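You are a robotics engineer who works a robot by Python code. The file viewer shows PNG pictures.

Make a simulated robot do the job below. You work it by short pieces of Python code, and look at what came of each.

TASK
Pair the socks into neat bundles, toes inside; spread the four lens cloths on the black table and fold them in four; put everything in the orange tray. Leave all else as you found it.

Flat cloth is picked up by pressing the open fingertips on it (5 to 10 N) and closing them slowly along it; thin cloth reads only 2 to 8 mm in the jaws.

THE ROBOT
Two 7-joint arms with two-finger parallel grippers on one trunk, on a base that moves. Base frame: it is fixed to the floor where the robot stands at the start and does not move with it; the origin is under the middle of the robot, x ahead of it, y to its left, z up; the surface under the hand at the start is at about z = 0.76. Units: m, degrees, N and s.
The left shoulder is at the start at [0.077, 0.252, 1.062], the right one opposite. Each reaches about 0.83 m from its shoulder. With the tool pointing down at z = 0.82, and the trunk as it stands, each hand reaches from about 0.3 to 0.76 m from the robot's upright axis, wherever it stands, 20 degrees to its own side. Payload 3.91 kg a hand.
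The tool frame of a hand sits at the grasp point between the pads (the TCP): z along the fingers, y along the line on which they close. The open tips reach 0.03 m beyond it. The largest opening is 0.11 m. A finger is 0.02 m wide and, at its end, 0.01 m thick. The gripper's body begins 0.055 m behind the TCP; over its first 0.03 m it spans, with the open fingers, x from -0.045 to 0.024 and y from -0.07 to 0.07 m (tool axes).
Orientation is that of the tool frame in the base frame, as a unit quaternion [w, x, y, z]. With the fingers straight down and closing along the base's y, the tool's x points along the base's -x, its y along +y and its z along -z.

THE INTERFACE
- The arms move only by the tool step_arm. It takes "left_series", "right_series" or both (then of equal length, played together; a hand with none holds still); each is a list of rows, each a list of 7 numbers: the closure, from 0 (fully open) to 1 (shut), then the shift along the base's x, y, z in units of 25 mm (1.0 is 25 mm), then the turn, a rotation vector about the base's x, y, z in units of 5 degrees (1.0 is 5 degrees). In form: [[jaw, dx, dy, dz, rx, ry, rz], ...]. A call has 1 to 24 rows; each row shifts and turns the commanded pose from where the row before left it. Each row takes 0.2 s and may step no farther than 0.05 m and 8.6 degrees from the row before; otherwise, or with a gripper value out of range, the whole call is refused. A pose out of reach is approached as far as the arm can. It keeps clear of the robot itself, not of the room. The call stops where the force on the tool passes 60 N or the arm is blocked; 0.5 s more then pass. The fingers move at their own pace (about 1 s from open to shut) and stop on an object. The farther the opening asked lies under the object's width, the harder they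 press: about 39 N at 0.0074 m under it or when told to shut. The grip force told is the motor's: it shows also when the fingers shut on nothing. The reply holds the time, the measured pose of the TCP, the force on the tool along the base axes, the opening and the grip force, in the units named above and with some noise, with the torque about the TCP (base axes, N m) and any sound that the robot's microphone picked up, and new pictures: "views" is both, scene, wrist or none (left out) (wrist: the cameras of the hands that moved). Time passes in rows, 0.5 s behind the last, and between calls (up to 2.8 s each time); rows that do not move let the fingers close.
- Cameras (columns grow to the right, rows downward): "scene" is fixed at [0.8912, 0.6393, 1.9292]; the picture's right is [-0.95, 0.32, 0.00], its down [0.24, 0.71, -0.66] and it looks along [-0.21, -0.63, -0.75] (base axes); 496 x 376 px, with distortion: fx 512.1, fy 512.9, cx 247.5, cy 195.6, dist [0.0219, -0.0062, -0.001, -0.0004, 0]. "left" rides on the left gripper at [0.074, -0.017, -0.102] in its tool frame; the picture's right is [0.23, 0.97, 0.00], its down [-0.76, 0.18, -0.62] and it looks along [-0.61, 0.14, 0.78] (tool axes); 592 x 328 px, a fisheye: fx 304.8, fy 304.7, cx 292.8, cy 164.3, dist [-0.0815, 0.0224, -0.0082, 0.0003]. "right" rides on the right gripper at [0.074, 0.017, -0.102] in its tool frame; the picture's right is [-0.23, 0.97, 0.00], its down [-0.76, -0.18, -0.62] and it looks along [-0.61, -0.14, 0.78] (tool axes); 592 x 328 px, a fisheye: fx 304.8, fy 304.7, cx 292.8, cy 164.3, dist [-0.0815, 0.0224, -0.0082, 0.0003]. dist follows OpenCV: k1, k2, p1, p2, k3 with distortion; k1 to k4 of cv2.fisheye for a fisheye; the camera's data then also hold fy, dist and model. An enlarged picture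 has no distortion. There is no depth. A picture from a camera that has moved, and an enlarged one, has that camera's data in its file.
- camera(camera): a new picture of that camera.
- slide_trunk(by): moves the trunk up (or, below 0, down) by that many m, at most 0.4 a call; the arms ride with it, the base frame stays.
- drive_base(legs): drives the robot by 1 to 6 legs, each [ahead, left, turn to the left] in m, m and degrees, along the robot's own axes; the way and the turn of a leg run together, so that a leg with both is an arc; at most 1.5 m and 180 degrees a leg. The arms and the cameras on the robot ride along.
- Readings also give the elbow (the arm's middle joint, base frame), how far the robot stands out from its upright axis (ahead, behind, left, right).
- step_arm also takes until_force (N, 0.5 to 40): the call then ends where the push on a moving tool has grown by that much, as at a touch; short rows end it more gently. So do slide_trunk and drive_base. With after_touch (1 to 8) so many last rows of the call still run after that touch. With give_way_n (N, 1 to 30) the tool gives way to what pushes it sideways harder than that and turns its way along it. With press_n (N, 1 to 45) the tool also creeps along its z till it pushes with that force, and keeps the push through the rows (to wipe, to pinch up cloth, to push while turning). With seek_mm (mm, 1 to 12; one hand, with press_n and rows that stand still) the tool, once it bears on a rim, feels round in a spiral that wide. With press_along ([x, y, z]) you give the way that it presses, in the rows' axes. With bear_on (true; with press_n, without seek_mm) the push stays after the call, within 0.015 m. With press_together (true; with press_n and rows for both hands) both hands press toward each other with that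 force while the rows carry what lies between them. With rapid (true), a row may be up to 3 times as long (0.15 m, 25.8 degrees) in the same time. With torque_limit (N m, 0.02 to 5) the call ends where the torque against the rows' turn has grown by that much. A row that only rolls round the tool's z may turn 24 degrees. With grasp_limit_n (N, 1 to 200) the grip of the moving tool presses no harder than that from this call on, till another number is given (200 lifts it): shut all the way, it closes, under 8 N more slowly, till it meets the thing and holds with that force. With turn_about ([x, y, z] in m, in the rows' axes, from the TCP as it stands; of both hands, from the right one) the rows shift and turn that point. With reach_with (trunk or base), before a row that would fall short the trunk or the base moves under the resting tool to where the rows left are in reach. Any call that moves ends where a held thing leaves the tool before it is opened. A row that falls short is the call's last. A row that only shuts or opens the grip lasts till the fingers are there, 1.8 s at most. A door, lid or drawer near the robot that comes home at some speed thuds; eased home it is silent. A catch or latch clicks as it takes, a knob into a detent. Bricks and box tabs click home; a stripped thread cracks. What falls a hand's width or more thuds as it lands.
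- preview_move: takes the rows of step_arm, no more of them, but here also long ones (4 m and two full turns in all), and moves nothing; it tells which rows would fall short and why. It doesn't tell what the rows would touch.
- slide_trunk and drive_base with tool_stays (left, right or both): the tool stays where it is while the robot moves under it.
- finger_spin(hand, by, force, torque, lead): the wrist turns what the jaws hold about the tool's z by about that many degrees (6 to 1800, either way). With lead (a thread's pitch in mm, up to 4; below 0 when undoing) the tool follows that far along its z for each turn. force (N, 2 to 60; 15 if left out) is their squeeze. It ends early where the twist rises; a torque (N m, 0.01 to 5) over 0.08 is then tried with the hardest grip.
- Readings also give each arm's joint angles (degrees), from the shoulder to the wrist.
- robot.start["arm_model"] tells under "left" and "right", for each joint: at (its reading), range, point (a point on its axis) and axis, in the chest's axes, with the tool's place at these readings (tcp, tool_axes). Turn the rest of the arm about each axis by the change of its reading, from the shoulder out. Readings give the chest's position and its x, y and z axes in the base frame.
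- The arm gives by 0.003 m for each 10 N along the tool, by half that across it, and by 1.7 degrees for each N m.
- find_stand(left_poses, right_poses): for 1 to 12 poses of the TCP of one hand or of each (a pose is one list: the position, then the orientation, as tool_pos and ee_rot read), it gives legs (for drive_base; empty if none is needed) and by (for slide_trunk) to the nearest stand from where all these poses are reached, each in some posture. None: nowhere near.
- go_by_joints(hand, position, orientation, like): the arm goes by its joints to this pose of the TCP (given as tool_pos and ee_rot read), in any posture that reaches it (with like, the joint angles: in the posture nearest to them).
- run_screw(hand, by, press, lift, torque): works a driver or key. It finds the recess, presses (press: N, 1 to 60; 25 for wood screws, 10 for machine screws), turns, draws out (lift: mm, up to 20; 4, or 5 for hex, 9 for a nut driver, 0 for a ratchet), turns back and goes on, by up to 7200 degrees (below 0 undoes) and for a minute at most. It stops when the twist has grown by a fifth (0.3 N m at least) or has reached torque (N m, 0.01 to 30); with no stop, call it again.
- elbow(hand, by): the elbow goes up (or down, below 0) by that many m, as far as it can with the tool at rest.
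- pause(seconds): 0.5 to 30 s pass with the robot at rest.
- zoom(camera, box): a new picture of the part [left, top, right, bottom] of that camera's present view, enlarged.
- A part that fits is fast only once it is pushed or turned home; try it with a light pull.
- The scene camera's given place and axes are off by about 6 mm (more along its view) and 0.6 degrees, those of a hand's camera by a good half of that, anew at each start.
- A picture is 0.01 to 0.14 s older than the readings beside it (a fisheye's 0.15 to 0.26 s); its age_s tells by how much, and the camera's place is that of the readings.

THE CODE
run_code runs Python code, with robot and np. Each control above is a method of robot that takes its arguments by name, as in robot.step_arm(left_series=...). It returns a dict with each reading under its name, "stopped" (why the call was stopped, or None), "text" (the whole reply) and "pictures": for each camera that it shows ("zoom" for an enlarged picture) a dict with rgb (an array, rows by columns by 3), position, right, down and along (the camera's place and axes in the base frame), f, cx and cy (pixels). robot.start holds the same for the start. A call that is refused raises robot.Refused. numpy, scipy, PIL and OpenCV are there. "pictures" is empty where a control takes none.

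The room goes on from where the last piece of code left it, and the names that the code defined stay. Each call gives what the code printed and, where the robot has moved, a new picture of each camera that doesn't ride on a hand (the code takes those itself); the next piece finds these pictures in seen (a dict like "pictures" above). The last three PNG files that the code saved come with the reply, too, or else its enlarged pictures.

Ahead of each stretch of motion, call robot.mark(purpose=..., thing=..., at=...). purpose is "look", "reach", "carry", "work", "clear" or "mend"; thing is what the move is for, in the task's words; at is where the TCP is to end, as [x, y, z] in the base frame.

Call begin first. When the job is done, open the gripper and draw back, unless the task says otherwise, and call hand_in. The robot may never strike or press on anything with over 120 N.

Request:
begin()

```text
The code runs in /workdir/runs/start0.
time: 0.0
left_tool_pos: [0.4587, 0.0308, 1.27]
left_ee_rot: [0.004, -0.001, 1.0, -0.005]
left_wrist_force: [0.0, 0.0, 0.0]
left_wrist_torque: [0.0, 0.0, 0.0]
left_opening: 0.1099
left_grasp_force: 0.1
left_joint angles: [169.9, 5.3, -92.9, 56.5, -48.8, 115.1, -120.2]
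left_elbow: [0.3029, 0.2531, 1.3091]
right_tool_pos: [0.3778, -0.3377, 1.2471]
right_ee_rot: [0.001, 0.003, 1.0, 0.001]
right_wrist_force: [0.0, 0.0, 0.0]
right_wrist_torque: [0.0, 0.0, 0.0]
right_opening: 0.1099
right_grasp_force: 0.1
right_joint angles: [25.5, 135.7, 41.2, 92.0, 140.4, -109.9, 32.2]
right_elbow: [0.1291, -0.47, 1.3101]
trunk travel left (down, up): [-0.325, 0.189]
robot x, y, heading: [-0.001, 0.0014, -0.0]
stands out: [0.51, 0.31, 0.32, 0.55]
chest position: [0.0601, -0.0, 1.0731]
chest axes: [[0.8459, 0.0, -0.5334], [0.0, 1.0, 0.0], [0.5334, 0.0, 0.8459]]
at 0 s; pictures: scene
```

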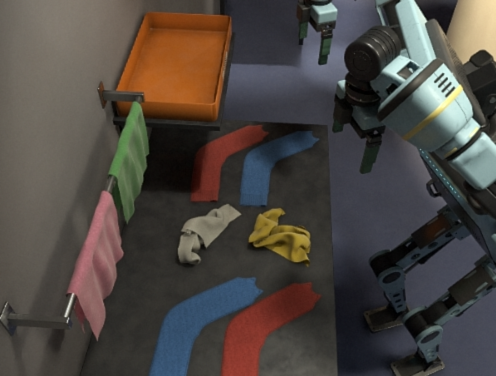

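```python
from PIL import Image
import json
print({k:v for k,v in robot.start.items() if k not in('pictures','text')})
def sv(p,name,s=1):
    im=Image.fromarray(p['rgb'])
    if s!=1: im=im.resize((int(im.width*s),int(im.height*s)),Image.LANCZOS)
    im.save(name+'.png')
def info(p): print({k:v for k,v in p.items() if k!='rgb'})
P0={}
for c in ['scene','left','right']:
    r=robot.camera(camera=c); p=r['pictures'][c]; P0[c]=p; info(p); sv(p,c,2)
```

```text
{'stopped': None, 'time': 0.0, 'left_tool_pos': [0.4587, 0.0308, 1.27], 'left_ee_rot': [0.004, -0.001, 1.0, -0.005], 'left_wrist_force': [0.0, 0.0, 0.0], 'left_wrist_torque': [0.0, 0.0, 0.0], 'left_opening': 0.1099, 'left_grasp_force': 0.1, 'left_joint angles': [169.9, 5.3, -92.9, 56.5, -48.8, 115.1, -120.2], 'left_elbow': [0.3029, 0.2531, 1.3091], 'right_tool_pos': [0.3778, -0.3377, 1.2471], 'right_ee_rot': [0.001, 0.003, 1.0, 0.001], 'right_wrist_force': [0.0, 0.0, 0.0], 'right_wrist_torque': [0.0, 0.0, 0.0], 'right_opening': 0.1099, 'right_grasp_force': 0.1, 'right_joint angles': [25.5, 135.7, 41.2, 92.0, 140.4, -109.9, 32.2], 'right_elbow': [0.1291, -0.47, 1.3101], 'trunk travel left (down, up)': [-0.325, 0.189], 'robot x, y, heading': [-0.001, 0.0014, -0.0], 'stands out': [0.51, 0.31, 0.32, 0.55], 'chest position': [0.0601, -0.0, 1.0731], 'chest axes': [[0.8459, 0.0, -0.5334], [0.0, 1.0, 0.0], [0.5334, 0.0, 0.8459]], 'arm_model': {'left': {'at': [169.93, 5.28, -92.91, 56.48, -48.8, 115.07, -120.19], 'range': [[-66.0, 170.0], [-23.0, 147.0], [-147.0, 147.0], [2.0, 144.0], [-164.0, 164.0], [-115.0, 115.0], [-172.0, 172.0]], 'point': [[0.02, 0.182, 0.0], [0.02, 0.252, 0.0], [0.0374, 0.2612, 0.0979], [0.0799, 0.2528, 0.3287], [0.098, 0.1951, 0.4118], [0.1296, 0.0325, 0.5391], [0.1594, 0.032, 0.4929]], 'axis': [[0.0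, -1.0, 0.0], [-0.9846, 0.0, 0.1749], [-0.1741, -0.092, -0.9804], [0.9825, 0.0505, -0.1792], [-0.1512, 0.7783, -0.6094], [0.729, 0.5042, 0.4631], [-0.5407, 0.0092, 0.8412]], 'slides': [False, False, False, False, False, False, False], 'tcp': [0.2324, 0.0307, 0.3793], 'tool_axes': [[-0.8412, -0.0016, -0.5407], [0.0037, 1.0, -0.0086], [0.5407, -0.0092, -0.8412]]}, 'right': {'at': [25.45, 135.71, 41.24, 92.03, 140.44, -109.93, 32.23], 'range': [[-66.0, 170.0], [-23.0, 147.0], [-147.0, 147.0], [2.0, 144.0], [-164.0, 164.0], [-115.0, 115.0], [-172.0, 172.0]], 'point': [[0.02, -0.182, 0.0], [0.02, -0.252, 0.0], [-0.0107, -0.3217, 0.0645], [-0.068, -0.4702, 0.2373], [-0.0283, -0.4419, 0.3278], [0.0744, -0.3382, 0.4772], [0.1038, -0.3381, 0.4307]], 'axis': [[0.0, -1.0, 0.0], [-0.9029, 0.0, -0.4298], [-0.3077, -0.6983, 0.6464], [-0.8209, 0.5382, 0.1907], [0.4917, 0.4964, 0.7155], [0.4479, -0.8488, 0.2811], [0.5344, 0.0022, -0.8452]], 'slides': [False, False, False, False, False, False, False], 'tcp': [0.1759, -0.3378, 0.3166], 'tool_axes': [[-0.8452, 0.0054, -0.5344], [0.0034, 1.0, 0.0047], [0.5344, 0.0022, -0.8452]]}}}
{'position': array([0.8912, 0.6393, 1.9292]), 'right': array([-0.9463,  0.3233,  0.    ]), 'down': array([ 0.2423,  0.7091, -0.6622]), 'along': array([-0.2141, -0.6266, -0.7494]), 'f': 512.1, 'cx': 247.5, 'cy': 195.6, 'fy': 512.9, 'dist': array([ 0.0219, -0.0062, -0.001 , -0.0004,  0.    ]), 'model': 'radial', 'age_s': 0.054}
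{'position': array([0.3837, 0.0138, 1.3711]), 'right': array([-0.2284,  0.9735, -0.0104]), 'down': array([0.7558, 0.1839, 0.6284]), 'along': array([ 0.6136,  0.1356, -0.7779]), 'f': 304.8, 'cx': 292.8, 'cy': 164.3, 'fy': 304.7, 'dist': array([-0.0815,  0.0224, -0.0082,  0.0003]), 'model': 'fisheye', 'age_s': 0.22}
{'position': array([ 0.3036, -0.3203,  1.3487]), 'right': array([0.2328, 0.9725, 0.0032]), 'down': array([ 0.7598, -0.1839,  0.6236]), 'along': array([ 0.6071, -0.1428, -0.7817]), 'f': 304.8, 'cx': 292.8, 'cy': 164.3, 'fy': 304.7, 'dist': array([-0.0815,  0.0224, -0.0082,  0.0003]), 'model': 'fisheye', 'age_s': 0.232}
at 0 s; pictures: scene.png, left.png, right.png
```

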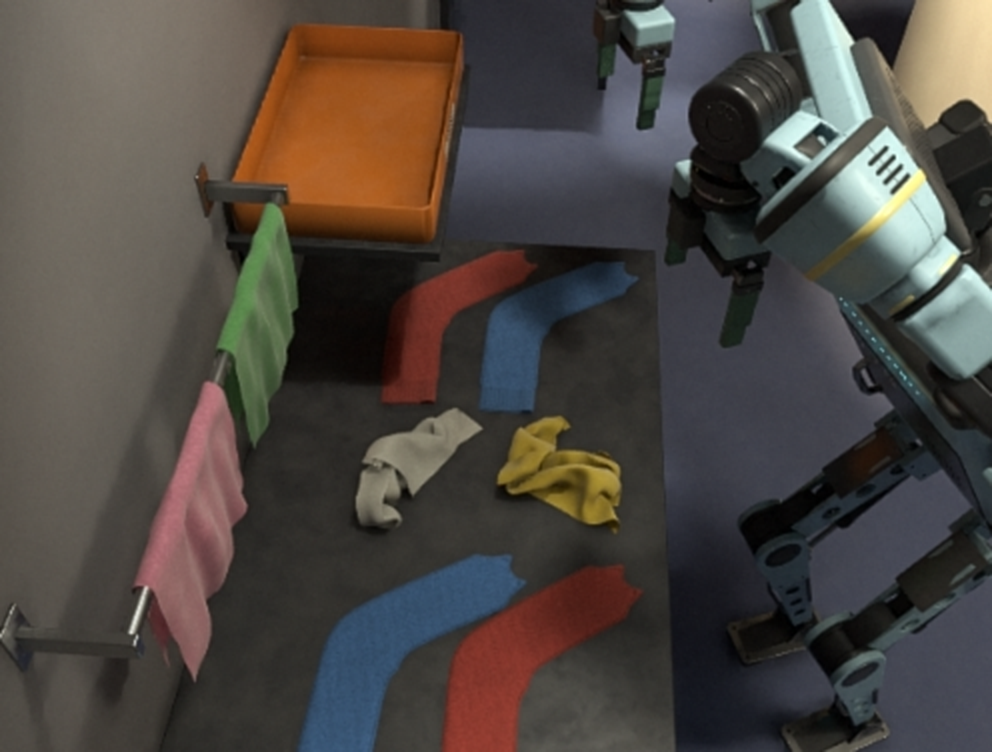

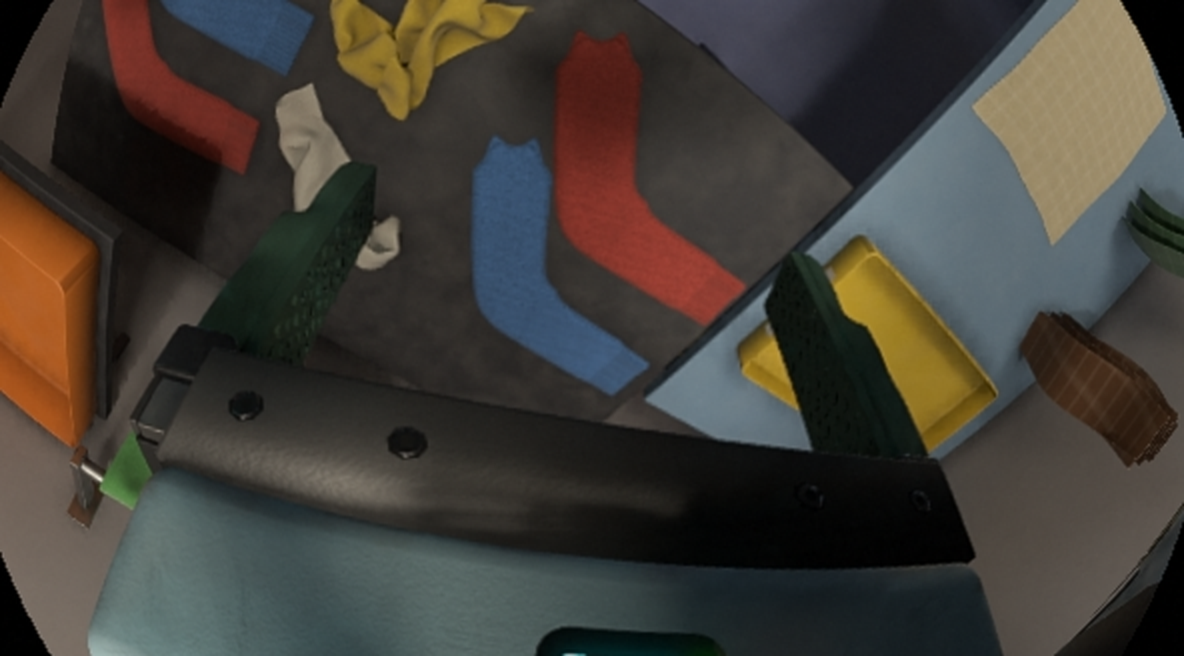

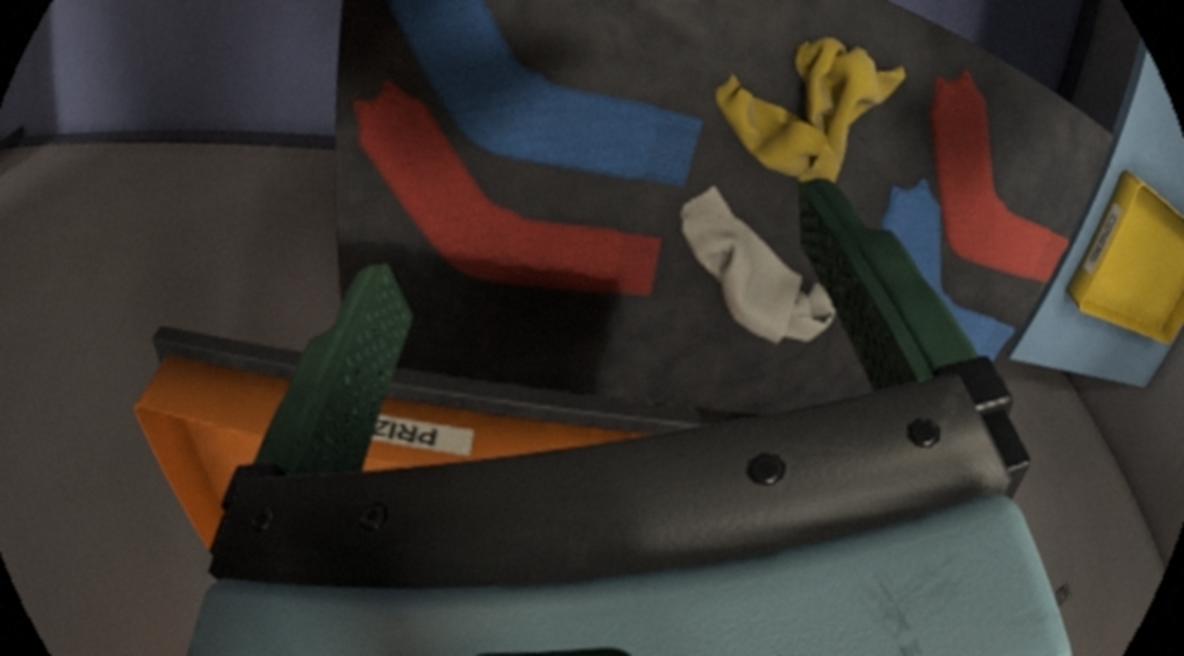

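```python
import cv2
from PIL import ImageDraw
from scipy.spatial.transform import Rotation as Rot
np.set_printoptions(precision=4,suppress=True,linewidth=150)
def project(p,X):
    X=np.asarray(X,float); d=X-np.asarray(p['position'])
    x=d@np.asarray(p['right']); y=d@np.asarray(p['down']); z=d@np.asarray(p['along'])
    fx=p['f']; fy=p.get('fy',fx); m=p.get('model'); k=p.get('dist')
    if m=='fisheye' and k is not None:
        r=np.hypot(x,y)+1e-12; th=np.arctan2(r,z)
        td=th*(1+k[0]*th**2+k[1]*th**4+k[2]*th**6+k[3]*th**8)
        td=np.where(th>1.45,9,td)
        return np.stack([p['cx']+fx*td*x/r,p['cy']+fy*td*y/r],-1)
    zz=np.where(z>1e-3,z,1e-3); a=x/zz;b=y/zz
    if k is not None and len(k)==5:
        r2=a*a+b*b; r2c=np.minimum(r2,1.5); s=1+k[0]*r2c+k[1]*r2c**2+k[4]*r2c**3
        a,b=a*s+2*k[2]*a*b+k[3]*(r2+2*a*a), b*s+k[2]*(r2+2*b*b)+2*k[3]*a*b
    return np.stack([p['cx']+fx*a,p['cy']+fy*b],-1)
def ray(p,u,v):
    fx=p['f']; fy=p.get('fy',fx); m=p.get('model'); k=p.get('dist')
    K=np.array([[fx,0,p['cx']],[0,fy,p['cy']],[0,0,1.]]); pt=np.array([[[u,v]]],float)
    if m=='fisheye' and k is not None: a,b=cv2.fisheye.undistortPoints(pt,K,np.array(k,float))[0,0]
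    elif k is not None and len(k)==5: a,b=cv2.undistortPoints(pt,K,np.array(k,float))[0,0]
    else: a,b=(u-p['cx'])/fx,(v-p['cy'])/fy
    d=a*np.asarray(p['right'])+b*np.asarray(p['down'])+np.asarray(p['along']); return d/np.linalg.norm(d)
def onz(p,u,v,z=0.76):
    d=ray(p,u,v); o=np.asarray(p['position']); return o+d*(z-o[2])/d[2]
def tri(*obs):
    A=np.zeros((3,3));b=np.zeros(3);L=[]
    for p,u,v in obs:
        d=ray(p,u,v);M=np.eye(3)-np.outer(d,d);o=np.asarray(p['position']);A+=M;b+=M@o;L.append((M,o))
    X=np.linalg.solve(A,b); return X,[round(float(np.linalg.norm(M@(X-o))),4) for M,o in L]
def ortho(p,xr=(0.15,1.0),yr=(-0.65,0.7),z=0.76,res=0.001,grid=0.05,name=None,lab=2):
    # picture up = +x, picture left = +y
    xs=np.arange(xr[1],xr[0],-res); ys=np.arange(yr[1],yr[0],-res)
    Y,X=np.meshgrid(ys,xs); uv=project(p,np.stack([X,Y,np.full_like(X,z)],-1)).astype(np.float32)
    im=cv2.remap(p['rgb'],uv[...,0],uv[...,1],cv2.INTER_CUBIC)
    if name:
        I=Image.fromarray(im).convert('RGB'); D=ImageDraw.Draw(I,'RGBA')
        if grid:
            for i in range(int(np.ceil(xr[0]/grid)),int(xr[1]/grid)+1):
                r=(xr[1]-i*grid)/res; D.line([(0,r),(I.width,r)],fill=(255,255,255,70 if i%lab==0 else 35))
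                if i%lab==0: D.text((2,r-11),'%.2f'%(i*grid),fill=(255,255,0,255))
            for i in range(int(np.ceil(yr[0]/grid)),int(yr[1]/grid)+1):
                c=(yr[1]-i*grid)/res; D.line([(c,0),(c,I.height)],fill=(255,255,255,70 if i%lab==0 else 35))
                if i%lab==0: D.text((c+2,2),'%.2f'%(i*grid),fill=(0,255,255,255))
        I.save(name+'.png')
    return im
for c in P0: ortho(P0[c],name='o_'+c)
```

```text
at 0 s; pictures: o_scene.png, o_left.png, o_right.png
```

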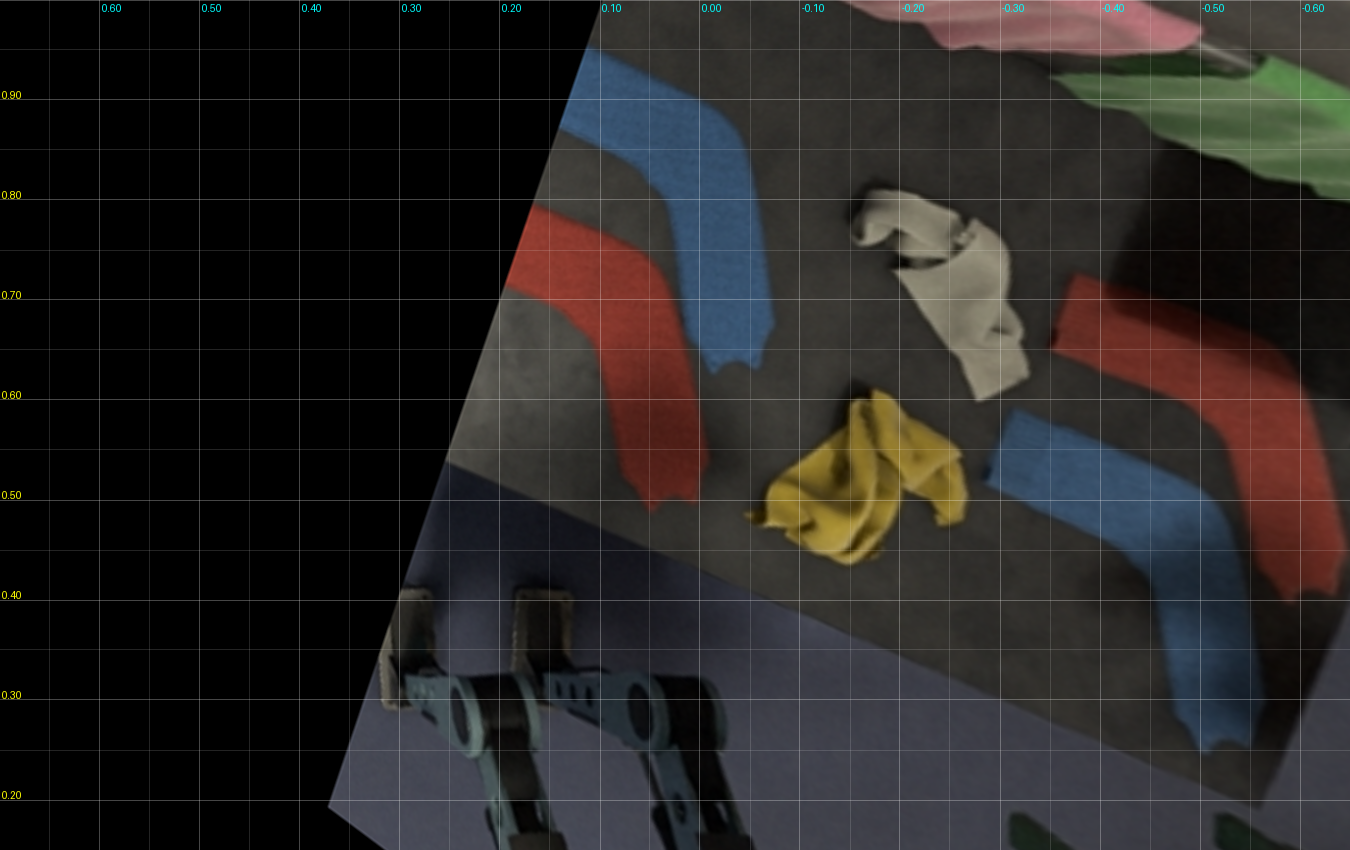

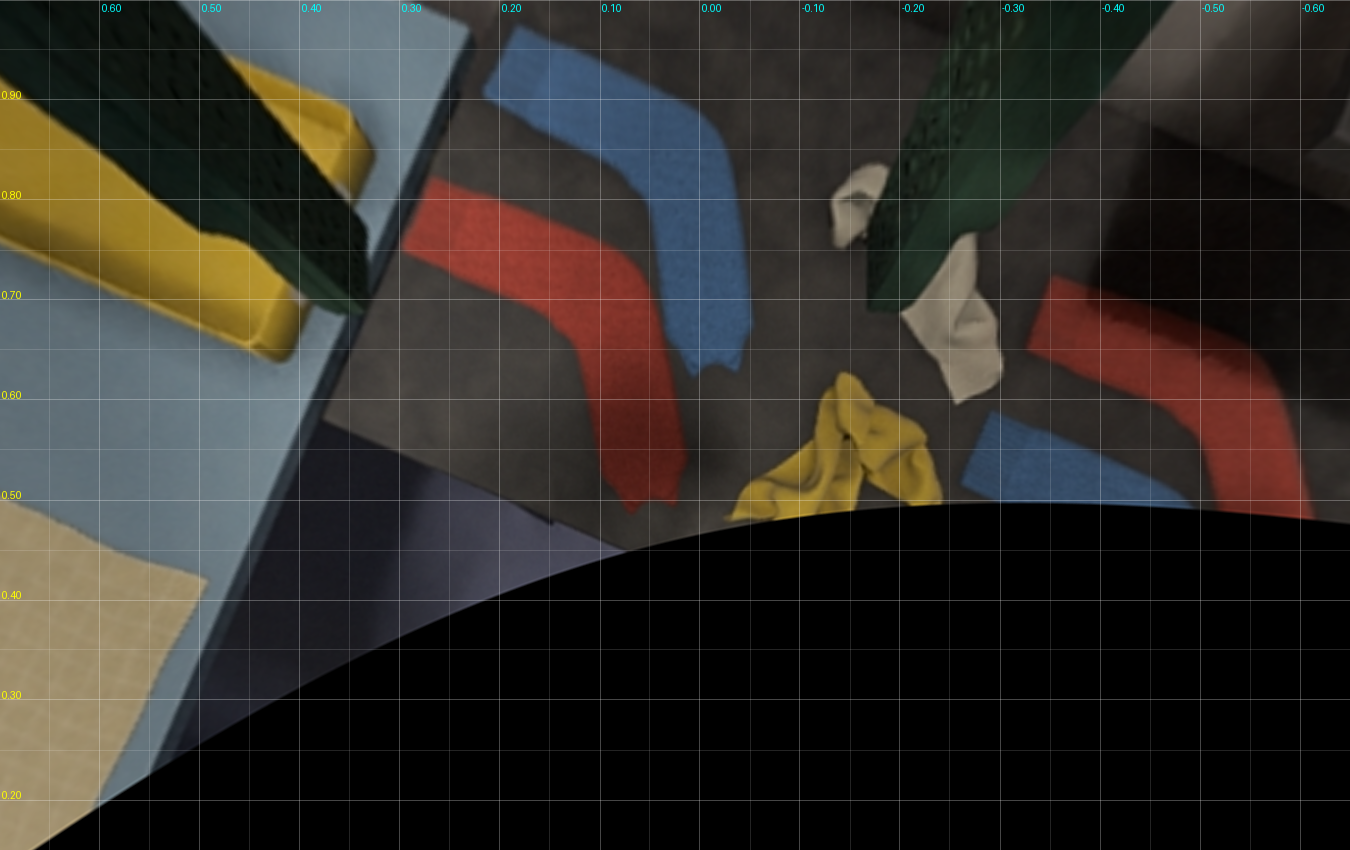

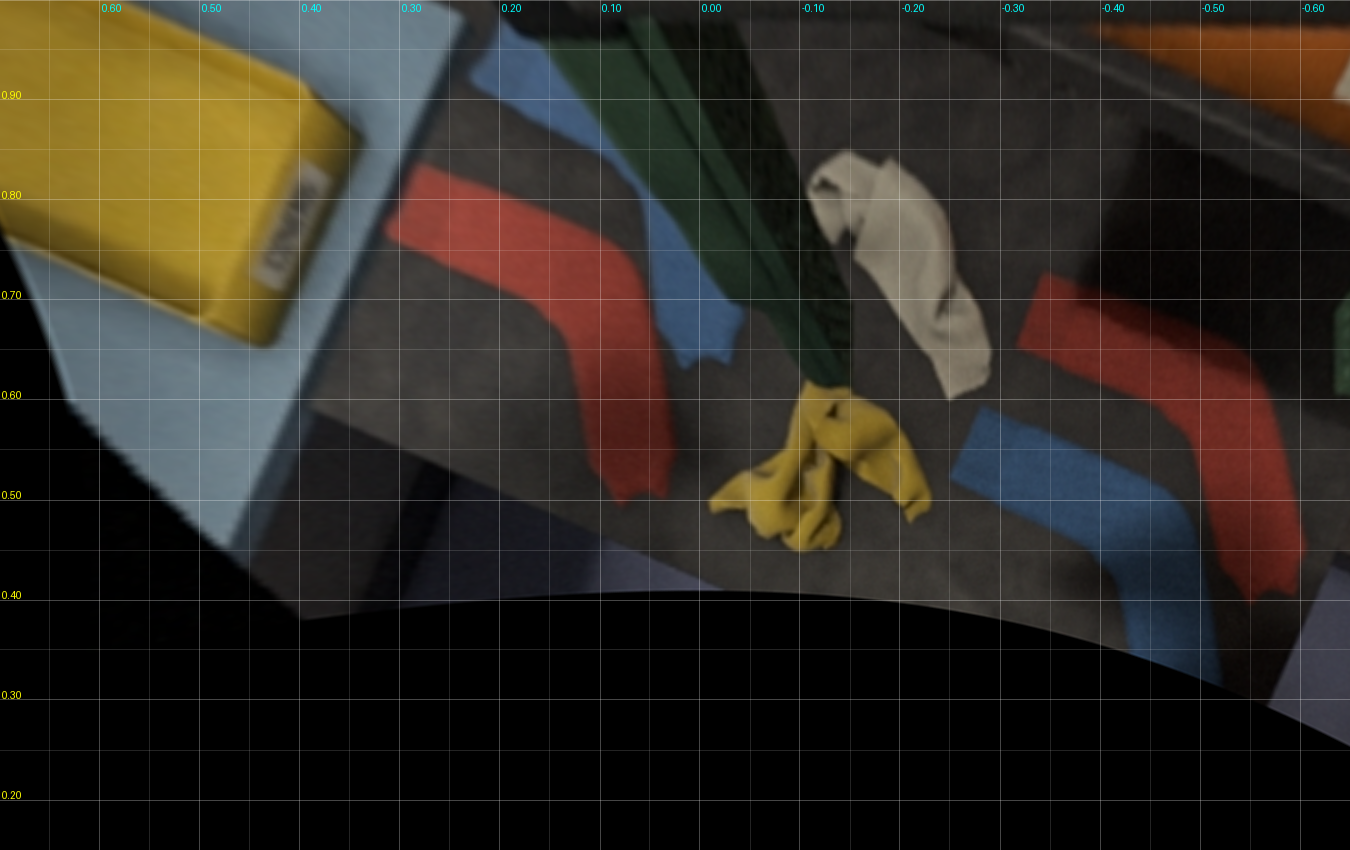

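```python
def Z(cam,box,name,s=1):
    p=robot.zoom(camera=cam,box=list(box))['pictures']['zoom']; sv(p,name,s); return p
z1=Z('scene',[170,110,340,230],'z1',2); info(z1); print(z1['rgb'].shape)
z2=Z('scene',[0,80,190,360],'z2',2)
z3=Z('scene',[140,190,340,376],'z3',2)
```

```text
{'position': array([0.8912, 0.6393, 1.9292]), 'right': array([-0.9463,  0.3233,  0.    ]), 'down': array([ 0.2423,  0.7091, -0.6622]), 'along': array([-0.2141, -0.6266, -0.7494]), 'f': 1494.9, 'cx': 226.0, 'cy': 262.0, 'age_s': 0.054}
(375, 496, 3)
at 0 s; pictures: z1.png, z2.png, z3.png
```

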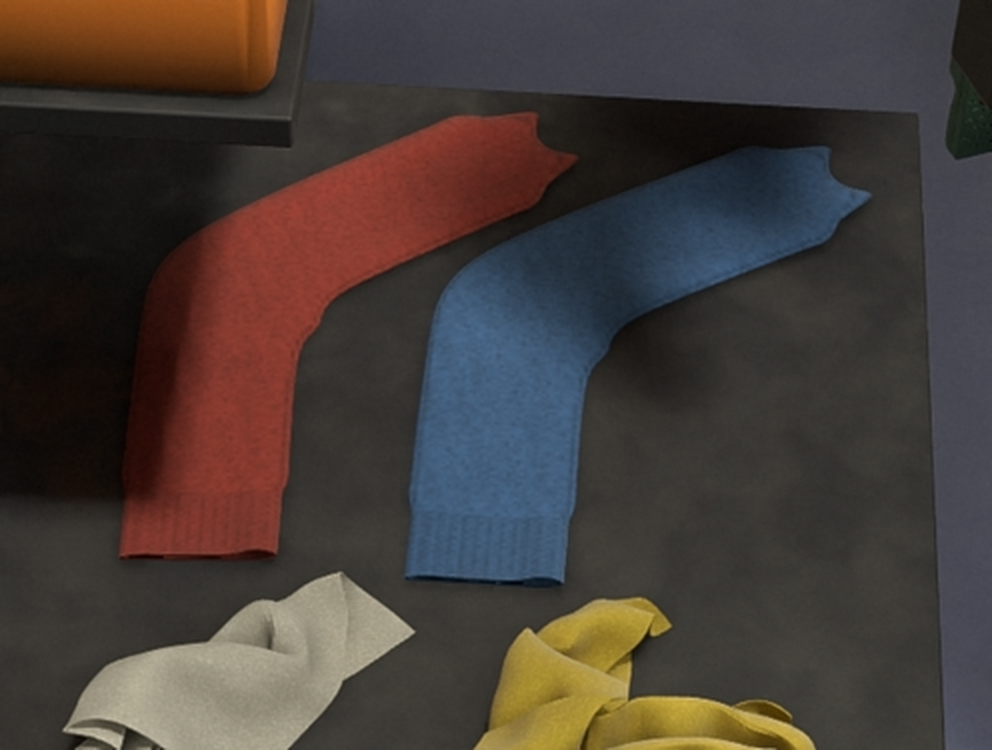

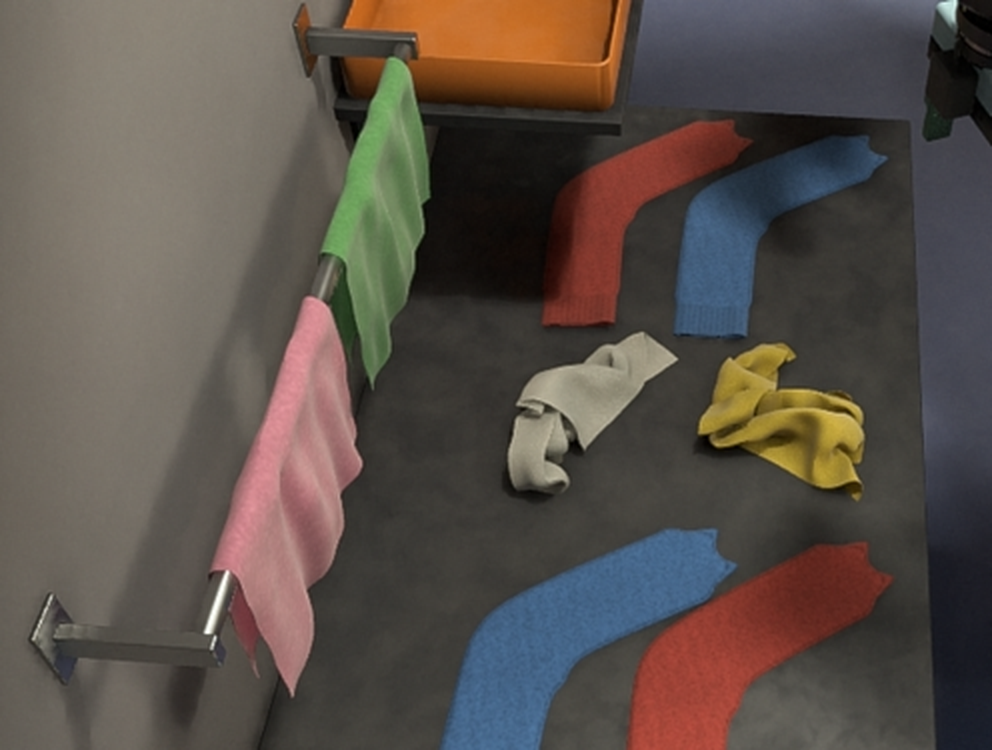

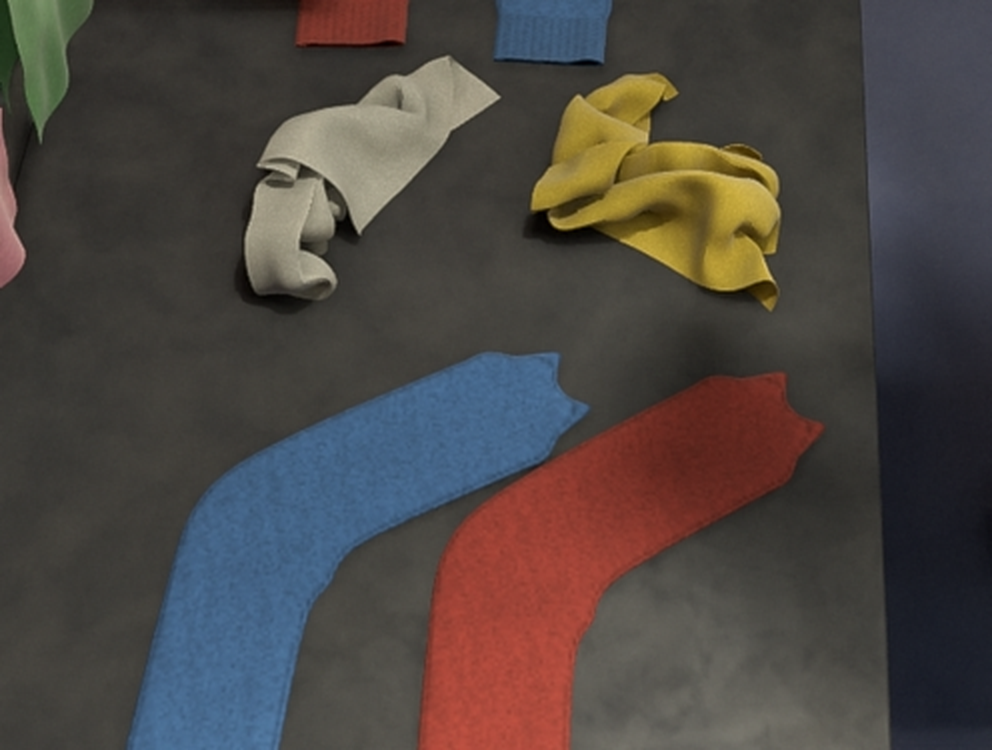

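```python
a=Z('left',[360,0,592,240],'z1',2)
b=Z('right',[60,140,340,300],'z2',2)
c=Z('scene',[90,0,260,140],'z3',2)
```

```text
at 0 s; pictures: z1.png, z2.png, z3.png
```

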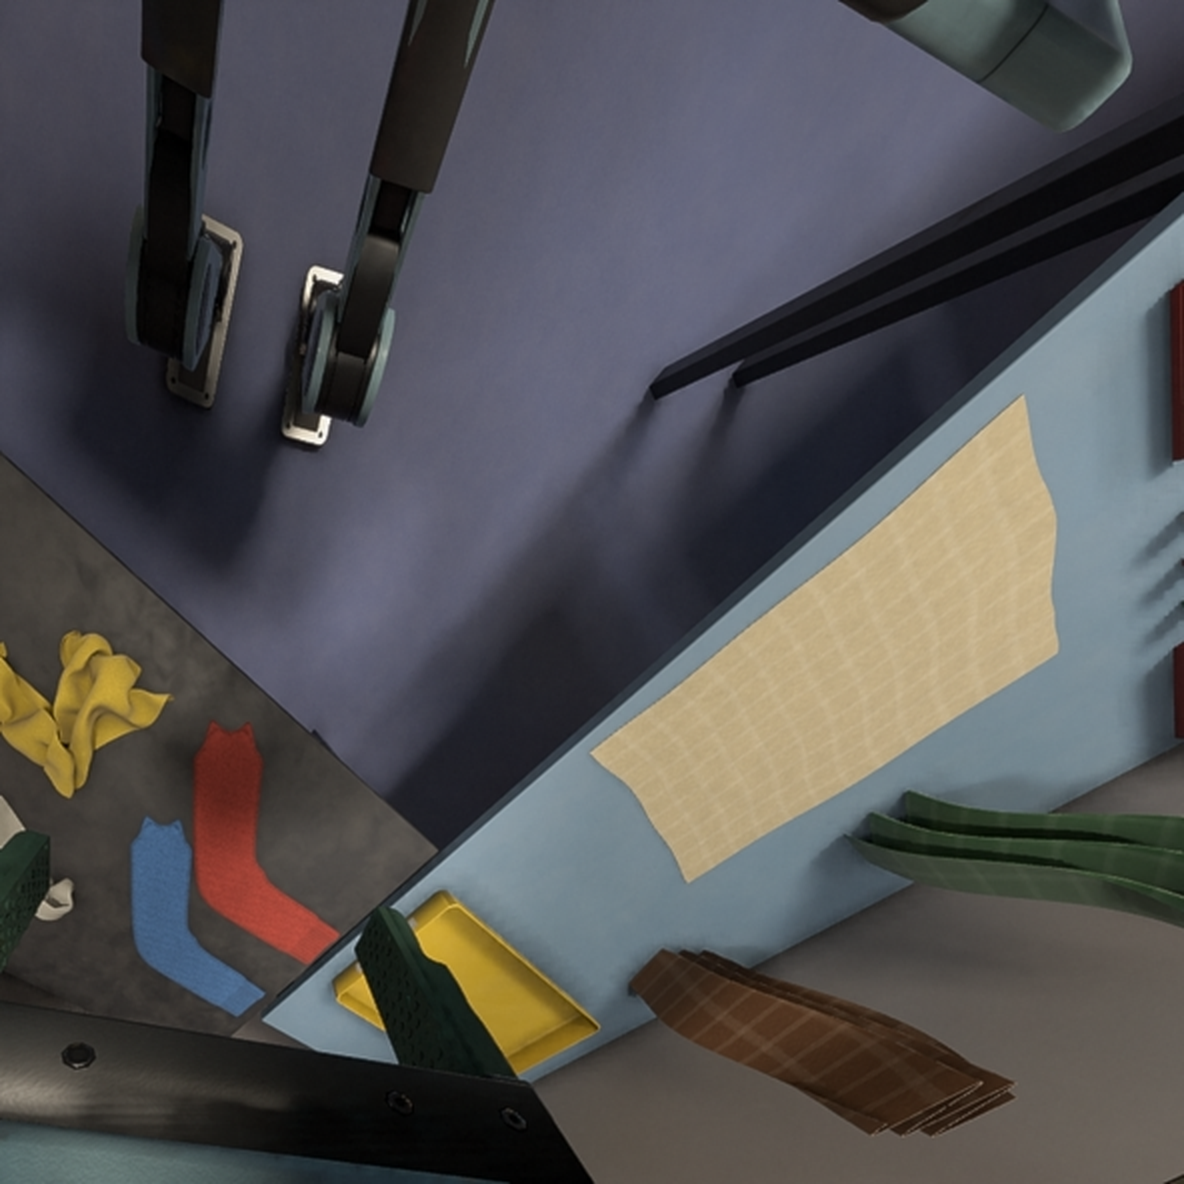

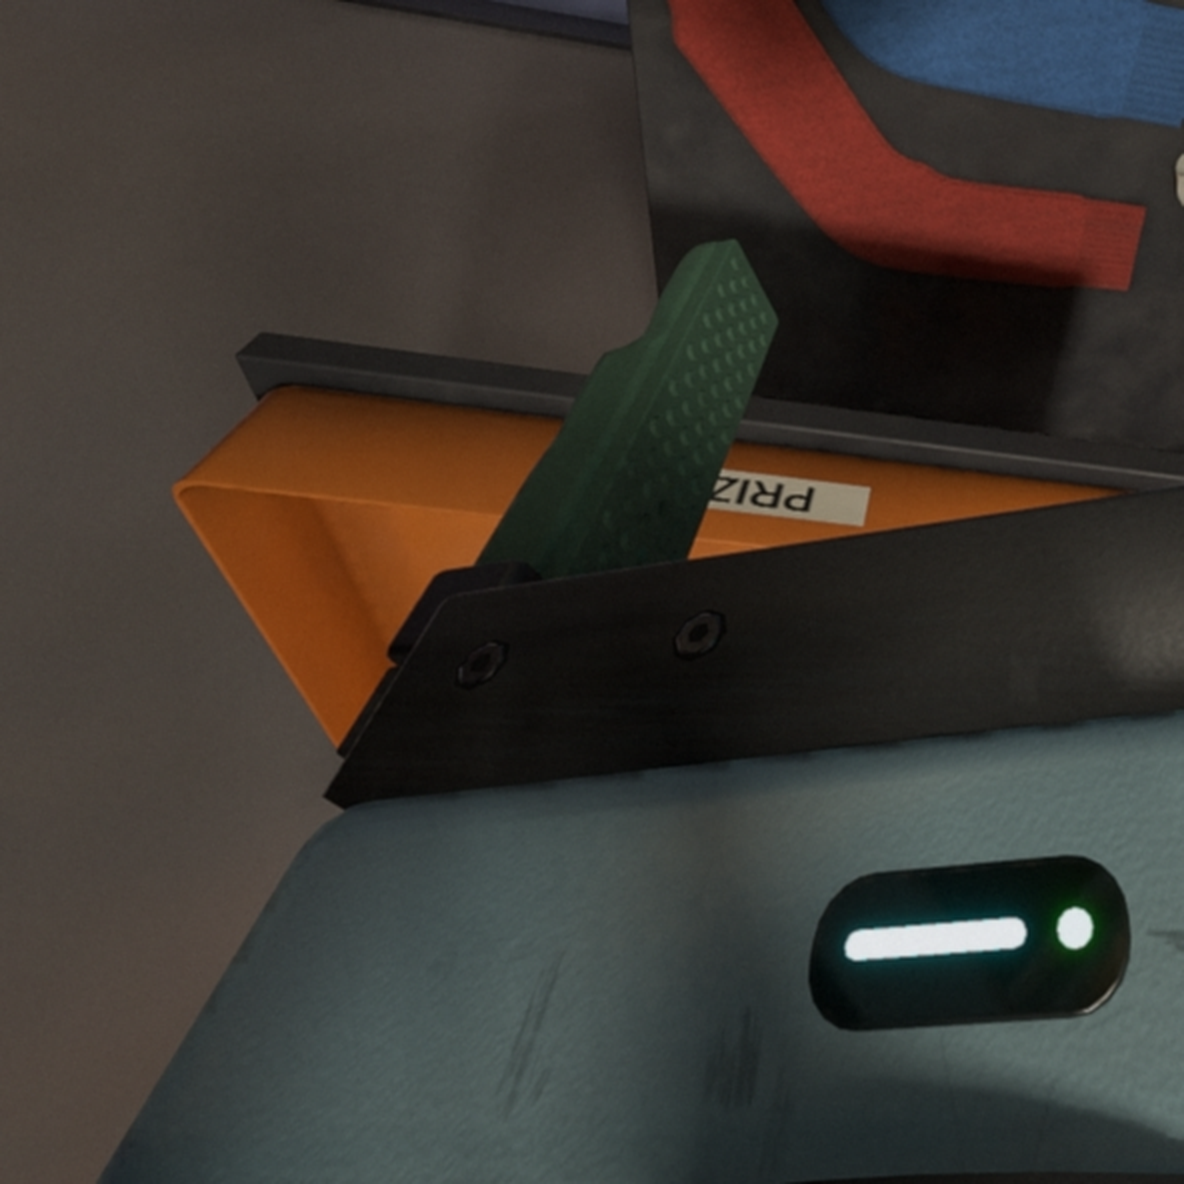

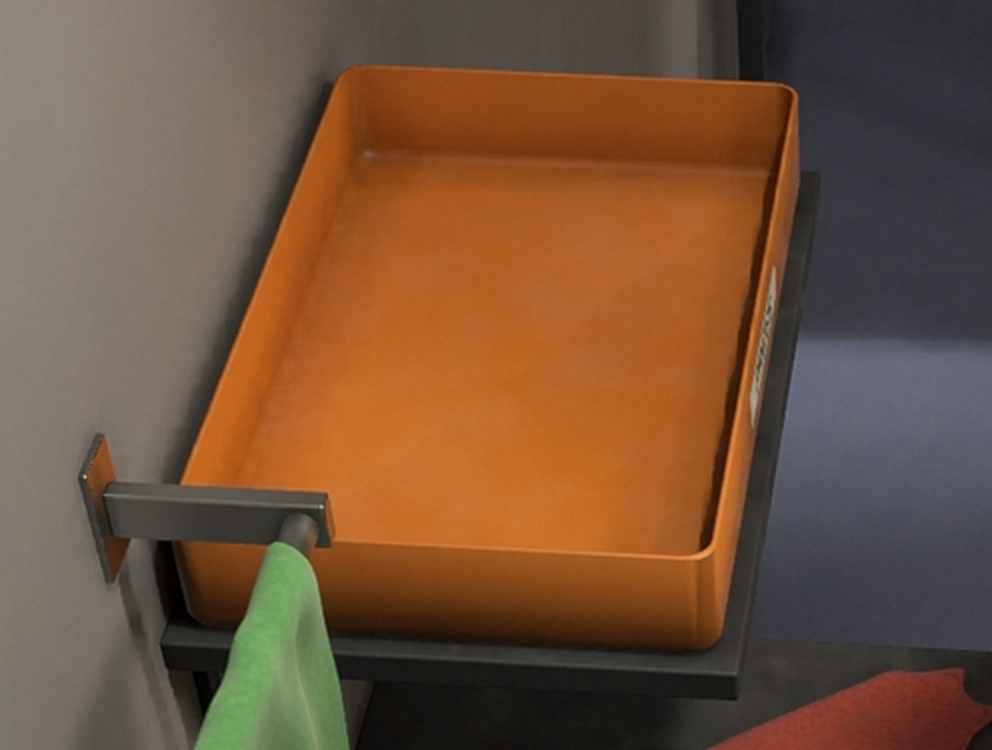

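```python
def zoom_at(cam,X,half,p=None):
    p=p or robot.camera(camera=cam)['pictures'][cam]
    u,v=project(p,X); H,W=p['rgb'].shape[:2]
    hw=half; hh=half*(0.757 if cam=='scene' else 1)
    l=int(np.clip(u-hw,0,W-2*hw)); t=int(np.clip(v-hh,0,max(0,H-2*hh)))
    return robot.zoom(camera=cam,box=[l,t,int(l+2*hw),int(min(H,t+2*hh))])['pictures']['zoom']
ZS={}
ZS['sR']=robot.zoom(camera='scene',box=[180,110,340,230])['pictures']['zoom']
ZS['sL']=robot.zoom(camera='scene',box=[150,250,330,376])['pictures']['zoom']
ZS['lL']=robot.zoom(camera='left',box=[220,5,430,215])['pictures']['zoom']
ZS['lR']=robot.zoom(camera='left',box=[40,0,170,110])['pictures']['zoom']
ZS['rR']=robot.zoom(camera='right',box=[165,0,365,160])['pictures']['zoom']
ZS['rL']=robot.zoom(camera='right',box=[430,20,570,180])['pictures']['zoom']
for k,p in ZS.items(): print(k,p['rgb'].shape,p['f'],p['cx'],p['cy'],p['along'])
def sheet(ims,name,cols=3):
    ims=[Image.fromarray(i) if isinstance(i,np.ndarray) else i for i in ims]
    w=max(i.width for i in ims);h=max(i.height for i in ims);rows=(len(ims)+cols-1)//cols
    S=Image.new('RGB',(w*min(cols,len(ims)),h*rows))
    for n,i in enumerate(ims): S.paste(i,((n%cols)*w,(n//cols)*h))
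    S.save(name+'.png')
sheet([p['rgb'] for p in ZS.values()],'sheet')
```

```text
sR (375, 496, 3) 1588.6 209.1 266.7 [-0.2141 -0.6266 -0.7494]
sL (375, 496, 3) 1411.6 268.5 -135.2 [-0.2141 -0.6266 -0.7494]
lL (592, 592, 3) 699.5 194.4 462.2 [ 0.6136  0.1356 -0.7779]
lR (592, 592, 3) 541.2 829.4 618.1 [ 0.6136  0.1356 -0.7779]
rR (592, 592, 3) 736.1 387.1 550.1 [ 0.6071 -0.1428 -0.7817]
rL (592, 592, 3) 446.7 -220.4 488.7 [ 0.6071 -0.1428 -0.7817]
at 0 s; pictures: sheet.png
```

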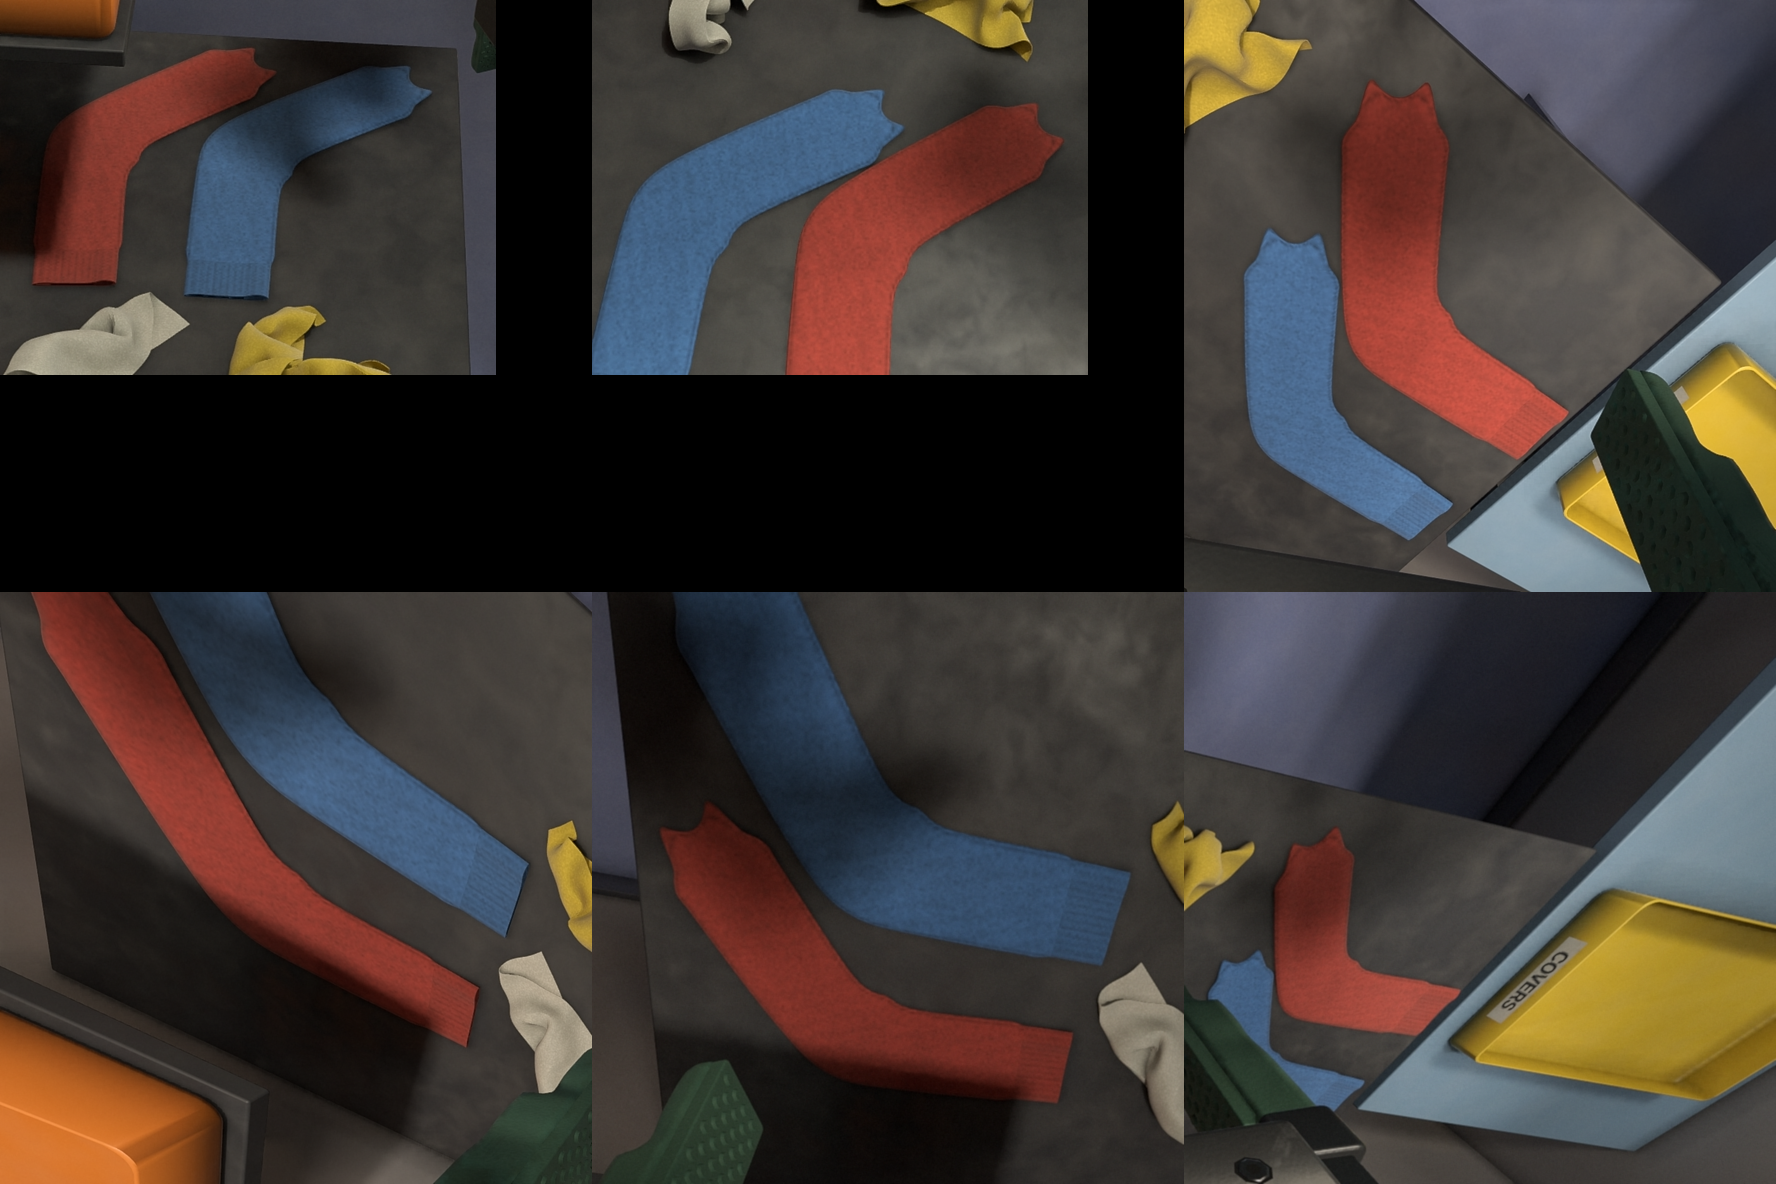

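```python
from scipy.optimize import least_squares
OBS={
'rRc1':[('sR',33,284),('lR',467,454),('rR',465,510)],
'rRc2':[('sR',116,283),('lR',478,395),('rR',480,441)],
'bRc1':[('sR',184,295),('lR',506,344),('rR',510,373)],
'bRc2':[('sR',268,298),('lR',528,271),('rR',538,281)],
'rRt1':[('sR',254,48),('rR',68,237)],
'rRt2':[('sR',276,71),('rR',115,210)],
'grey':[('sR',189,324),('lR',542,360),('rR',549,371)],
'bLt1':[('sL',290,90),('lL',85,229),('rL',38,370)],
'bLt2':[('sL',312,128),('lL',137,234),('rL',74,358)],
'rLt1':[('sL',444,103),('lL',186,81),('rL',107,253)],
'rLt2':[('sL',470,143),('lL',243,83),('rL',153,235)],
}
for k,o in OBS.items(): print(k,tri(*[(ZS[a],u,v) for a,u,v in o]))
print('blue table corner',tri((ZS['lL'],264,544),(ZS['rL'],176,516)))
def adj(p,d):
    q=dict(p); R=Rot.from_rotvec(d[3:6]).as_matrix()
    q['position']=np.asarray(p['position'])+d[:3]
    for k in('right','down','along'): q[k]=R@np.asarray(p[k])
    return q
names=list(OBS)
def res(x):
    z=x[0]; D={'s':x[1:7],'l':x[7:13],'r':x[13:19]}; r=[]
    for i,k in enumerate(names):
        X=np.array([x[19+2*i],x[20+2*i],z])
        for a,u,v in OBS[k]: r+=list((project(adj(ZS[a],D[a[0]]),X)-[u,v])/1.5)
    r+=list(D['s'][:3]/0.006)+list(D['s'][3:]/np.radians(0.45))
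    for c in 'lr': r+=list(D[c][:3]/0.004)+list(D[c][3:]/np.radians(0.35))
    return np.array(r)
x0=np.r_[0.77,np.zeros(18),np.concatenate([onz(ZS[OBS[k][0][0]],*OBS[k][0][1:],0.77)[:2] for k in names])]
s=least_squares(res,x0); print(s.x[0],s.cost); print(s.x[1:19].reshape(3,6)); print(s.x[19:].reshape(-1,2))
print(np.sqrt(np.diag(np.linalg.inv(s.jac.T@s.jac)))[:7])
```

```text
rRc1 (array([ 0.723 , -0.3463,  0.7749]), [0.0119, 0.0064, 0.0059])
rRc2 (array([ 0.6482, -0.32  ,  0.7792]), [0.0109, 0.0062, 0.0051])
bRc1 (array([ 0.5901, -0.2853,  0.778 ]), [0.0119, 0.0075, 0.0048])
bRc2 (array([ 0.5175, -0.254 ,  0.7828]), [0.0107, 0.007, 0.0039])
rRt1 (array([ 0.4098, -0.59  ,  0.7867]), [0.0111, 0.0111])
rRt2 (array([ 0.4005, -0.5467,  0.7883]), [0.0106, 0.0106])
grey (array([ 0.5971, -0.2523,  0.776 ]), [0.0109, 0.007, 0.0041])
bLt1 (array([ 0.6299, -0.0384,  0.7772]), [0.0089, 0.0081, 0.0012])
bLt2 (array([0.6239, 0.0065, 0.7766]), [0.0087, 0.0078, 0.0013])
rLt1 (array([0.4973, 0.0217, 0.7796]), [0.0078, 0.0073, 0.0005])
rLt2 (array([0.4899, 0.0667, 0.7783]), [0.008, 0.0069, 0.0024])
blue table corner (array([0.9654, 0.229 , 0.7732]), [0.0044, 0.0044])
0.7686492467355516 9.974780882611235
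[[-0.0008  0.0006 -0.0023  0.0105  0.0021 -0.0043]
 [ 0.002   0.0011 -0.0002  0.0043 -0.002  -0.0032]
 [-0.0016 -0.0014  0.0012 -0.0013  0.0016  0.0059]]
[[ 0.7218 -0.3413]
 [ 0.6479 -0.3164]
 [ 0.5894 -0.2811]
 [ 0.5169 -0.2508]
 [ 0.4044 -0.5916]
 [ 0.3949 -0.5485]
 [ 0.5961 -0.2474]
 [ 0.6298 -0.0317]
 [ 0.6238  0.0136]
 [ 0.4967  0.0292]
 [ 0.4887  0.0744]]
[0.0055 0.0052 0.0055 0.0053 0.0034 0.0044 0.0038]
at 0 s; pictures: none, as the robot has not moved
```

```python
DS=s.x[1:7].copy(); DL0=s.x[7:13].copy(); DR0=s.x[13:19].copy()
ZT=0.765
S_=lambda p: adj(p,DS)
print('front right corner',onz(S_(ZS['sR']),457,49,ZT))
print('front edge',onz(S_(ZS['sR']),470,370,ZT), onz(adj(ZS['lL'],DL0),232,2,ZT), onz(adj(ZS['lL'],DL0),535,281,ZT))
print('back right',onz(adj(ZS['lR'],DL0),53,377,ZT),'back left',onz(adj(ZS['lL'],DL0),215,570,ZT))
A=onz(S_(ZS['sR']),457,49,ZT);B=onz(adj(ZS['lL'],DL0),535,281,ZT)
TH=-np.arctan2(B[0]-A[0],B[1]-A[1]); print(np.degrees(TH))
RT=Rot.from_euler('z',TH).as_matrix()
def W(p): return np.asarray(p,float)@RT.T   # table -> base
def T(p): return np.asarray(p,float)@RT     # base -> table
def camT(p):
    q=dict(p)
    for k in('position','right','down','along'): q[k]=T(p[k])
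    return q
for n,X in [('fr',A),('fl',B),('br',onz(adj(ZS['lR'],DL0),53,377,ZT)),('bl',onz(adj(ZS['lL'],DL0),215,570,ZT))]: print(n,T(X))
ortho(camT(S_(P0['scene'])),xr=(0.3,1.05),yr=(-0.55,0.7),z=ZT+0.004,name='o_scene')
ortho(camT(adj(ZS['lL'],DL0)),xr=(0.3,1.05),yr=(0.1,0.8),z=ZT+0.004,name='o_left')
```

```text
front right corner [ 0.1926 -0.5219  0.765 ]
front edge [ 0.3691 -0.1145  0.765 ] [0.44   0.0514 0.765 ] [0.5851 0.3781 0.765 ]
back right [ 0.7342 -0.7605  0.765 ] back left [1.0329 0.1873 0.765 ]
-23.56401959842635
fr [ 0.3852 -0.4014  0.765 ]
fl [0.3852 0.5805 0.765 ]
br [ 0.977  -0.4036  0.765 ]
bl [0.8719 0.5846 0.765 ]
at 0 s; pictures: o_scene.png, o_left.png
```

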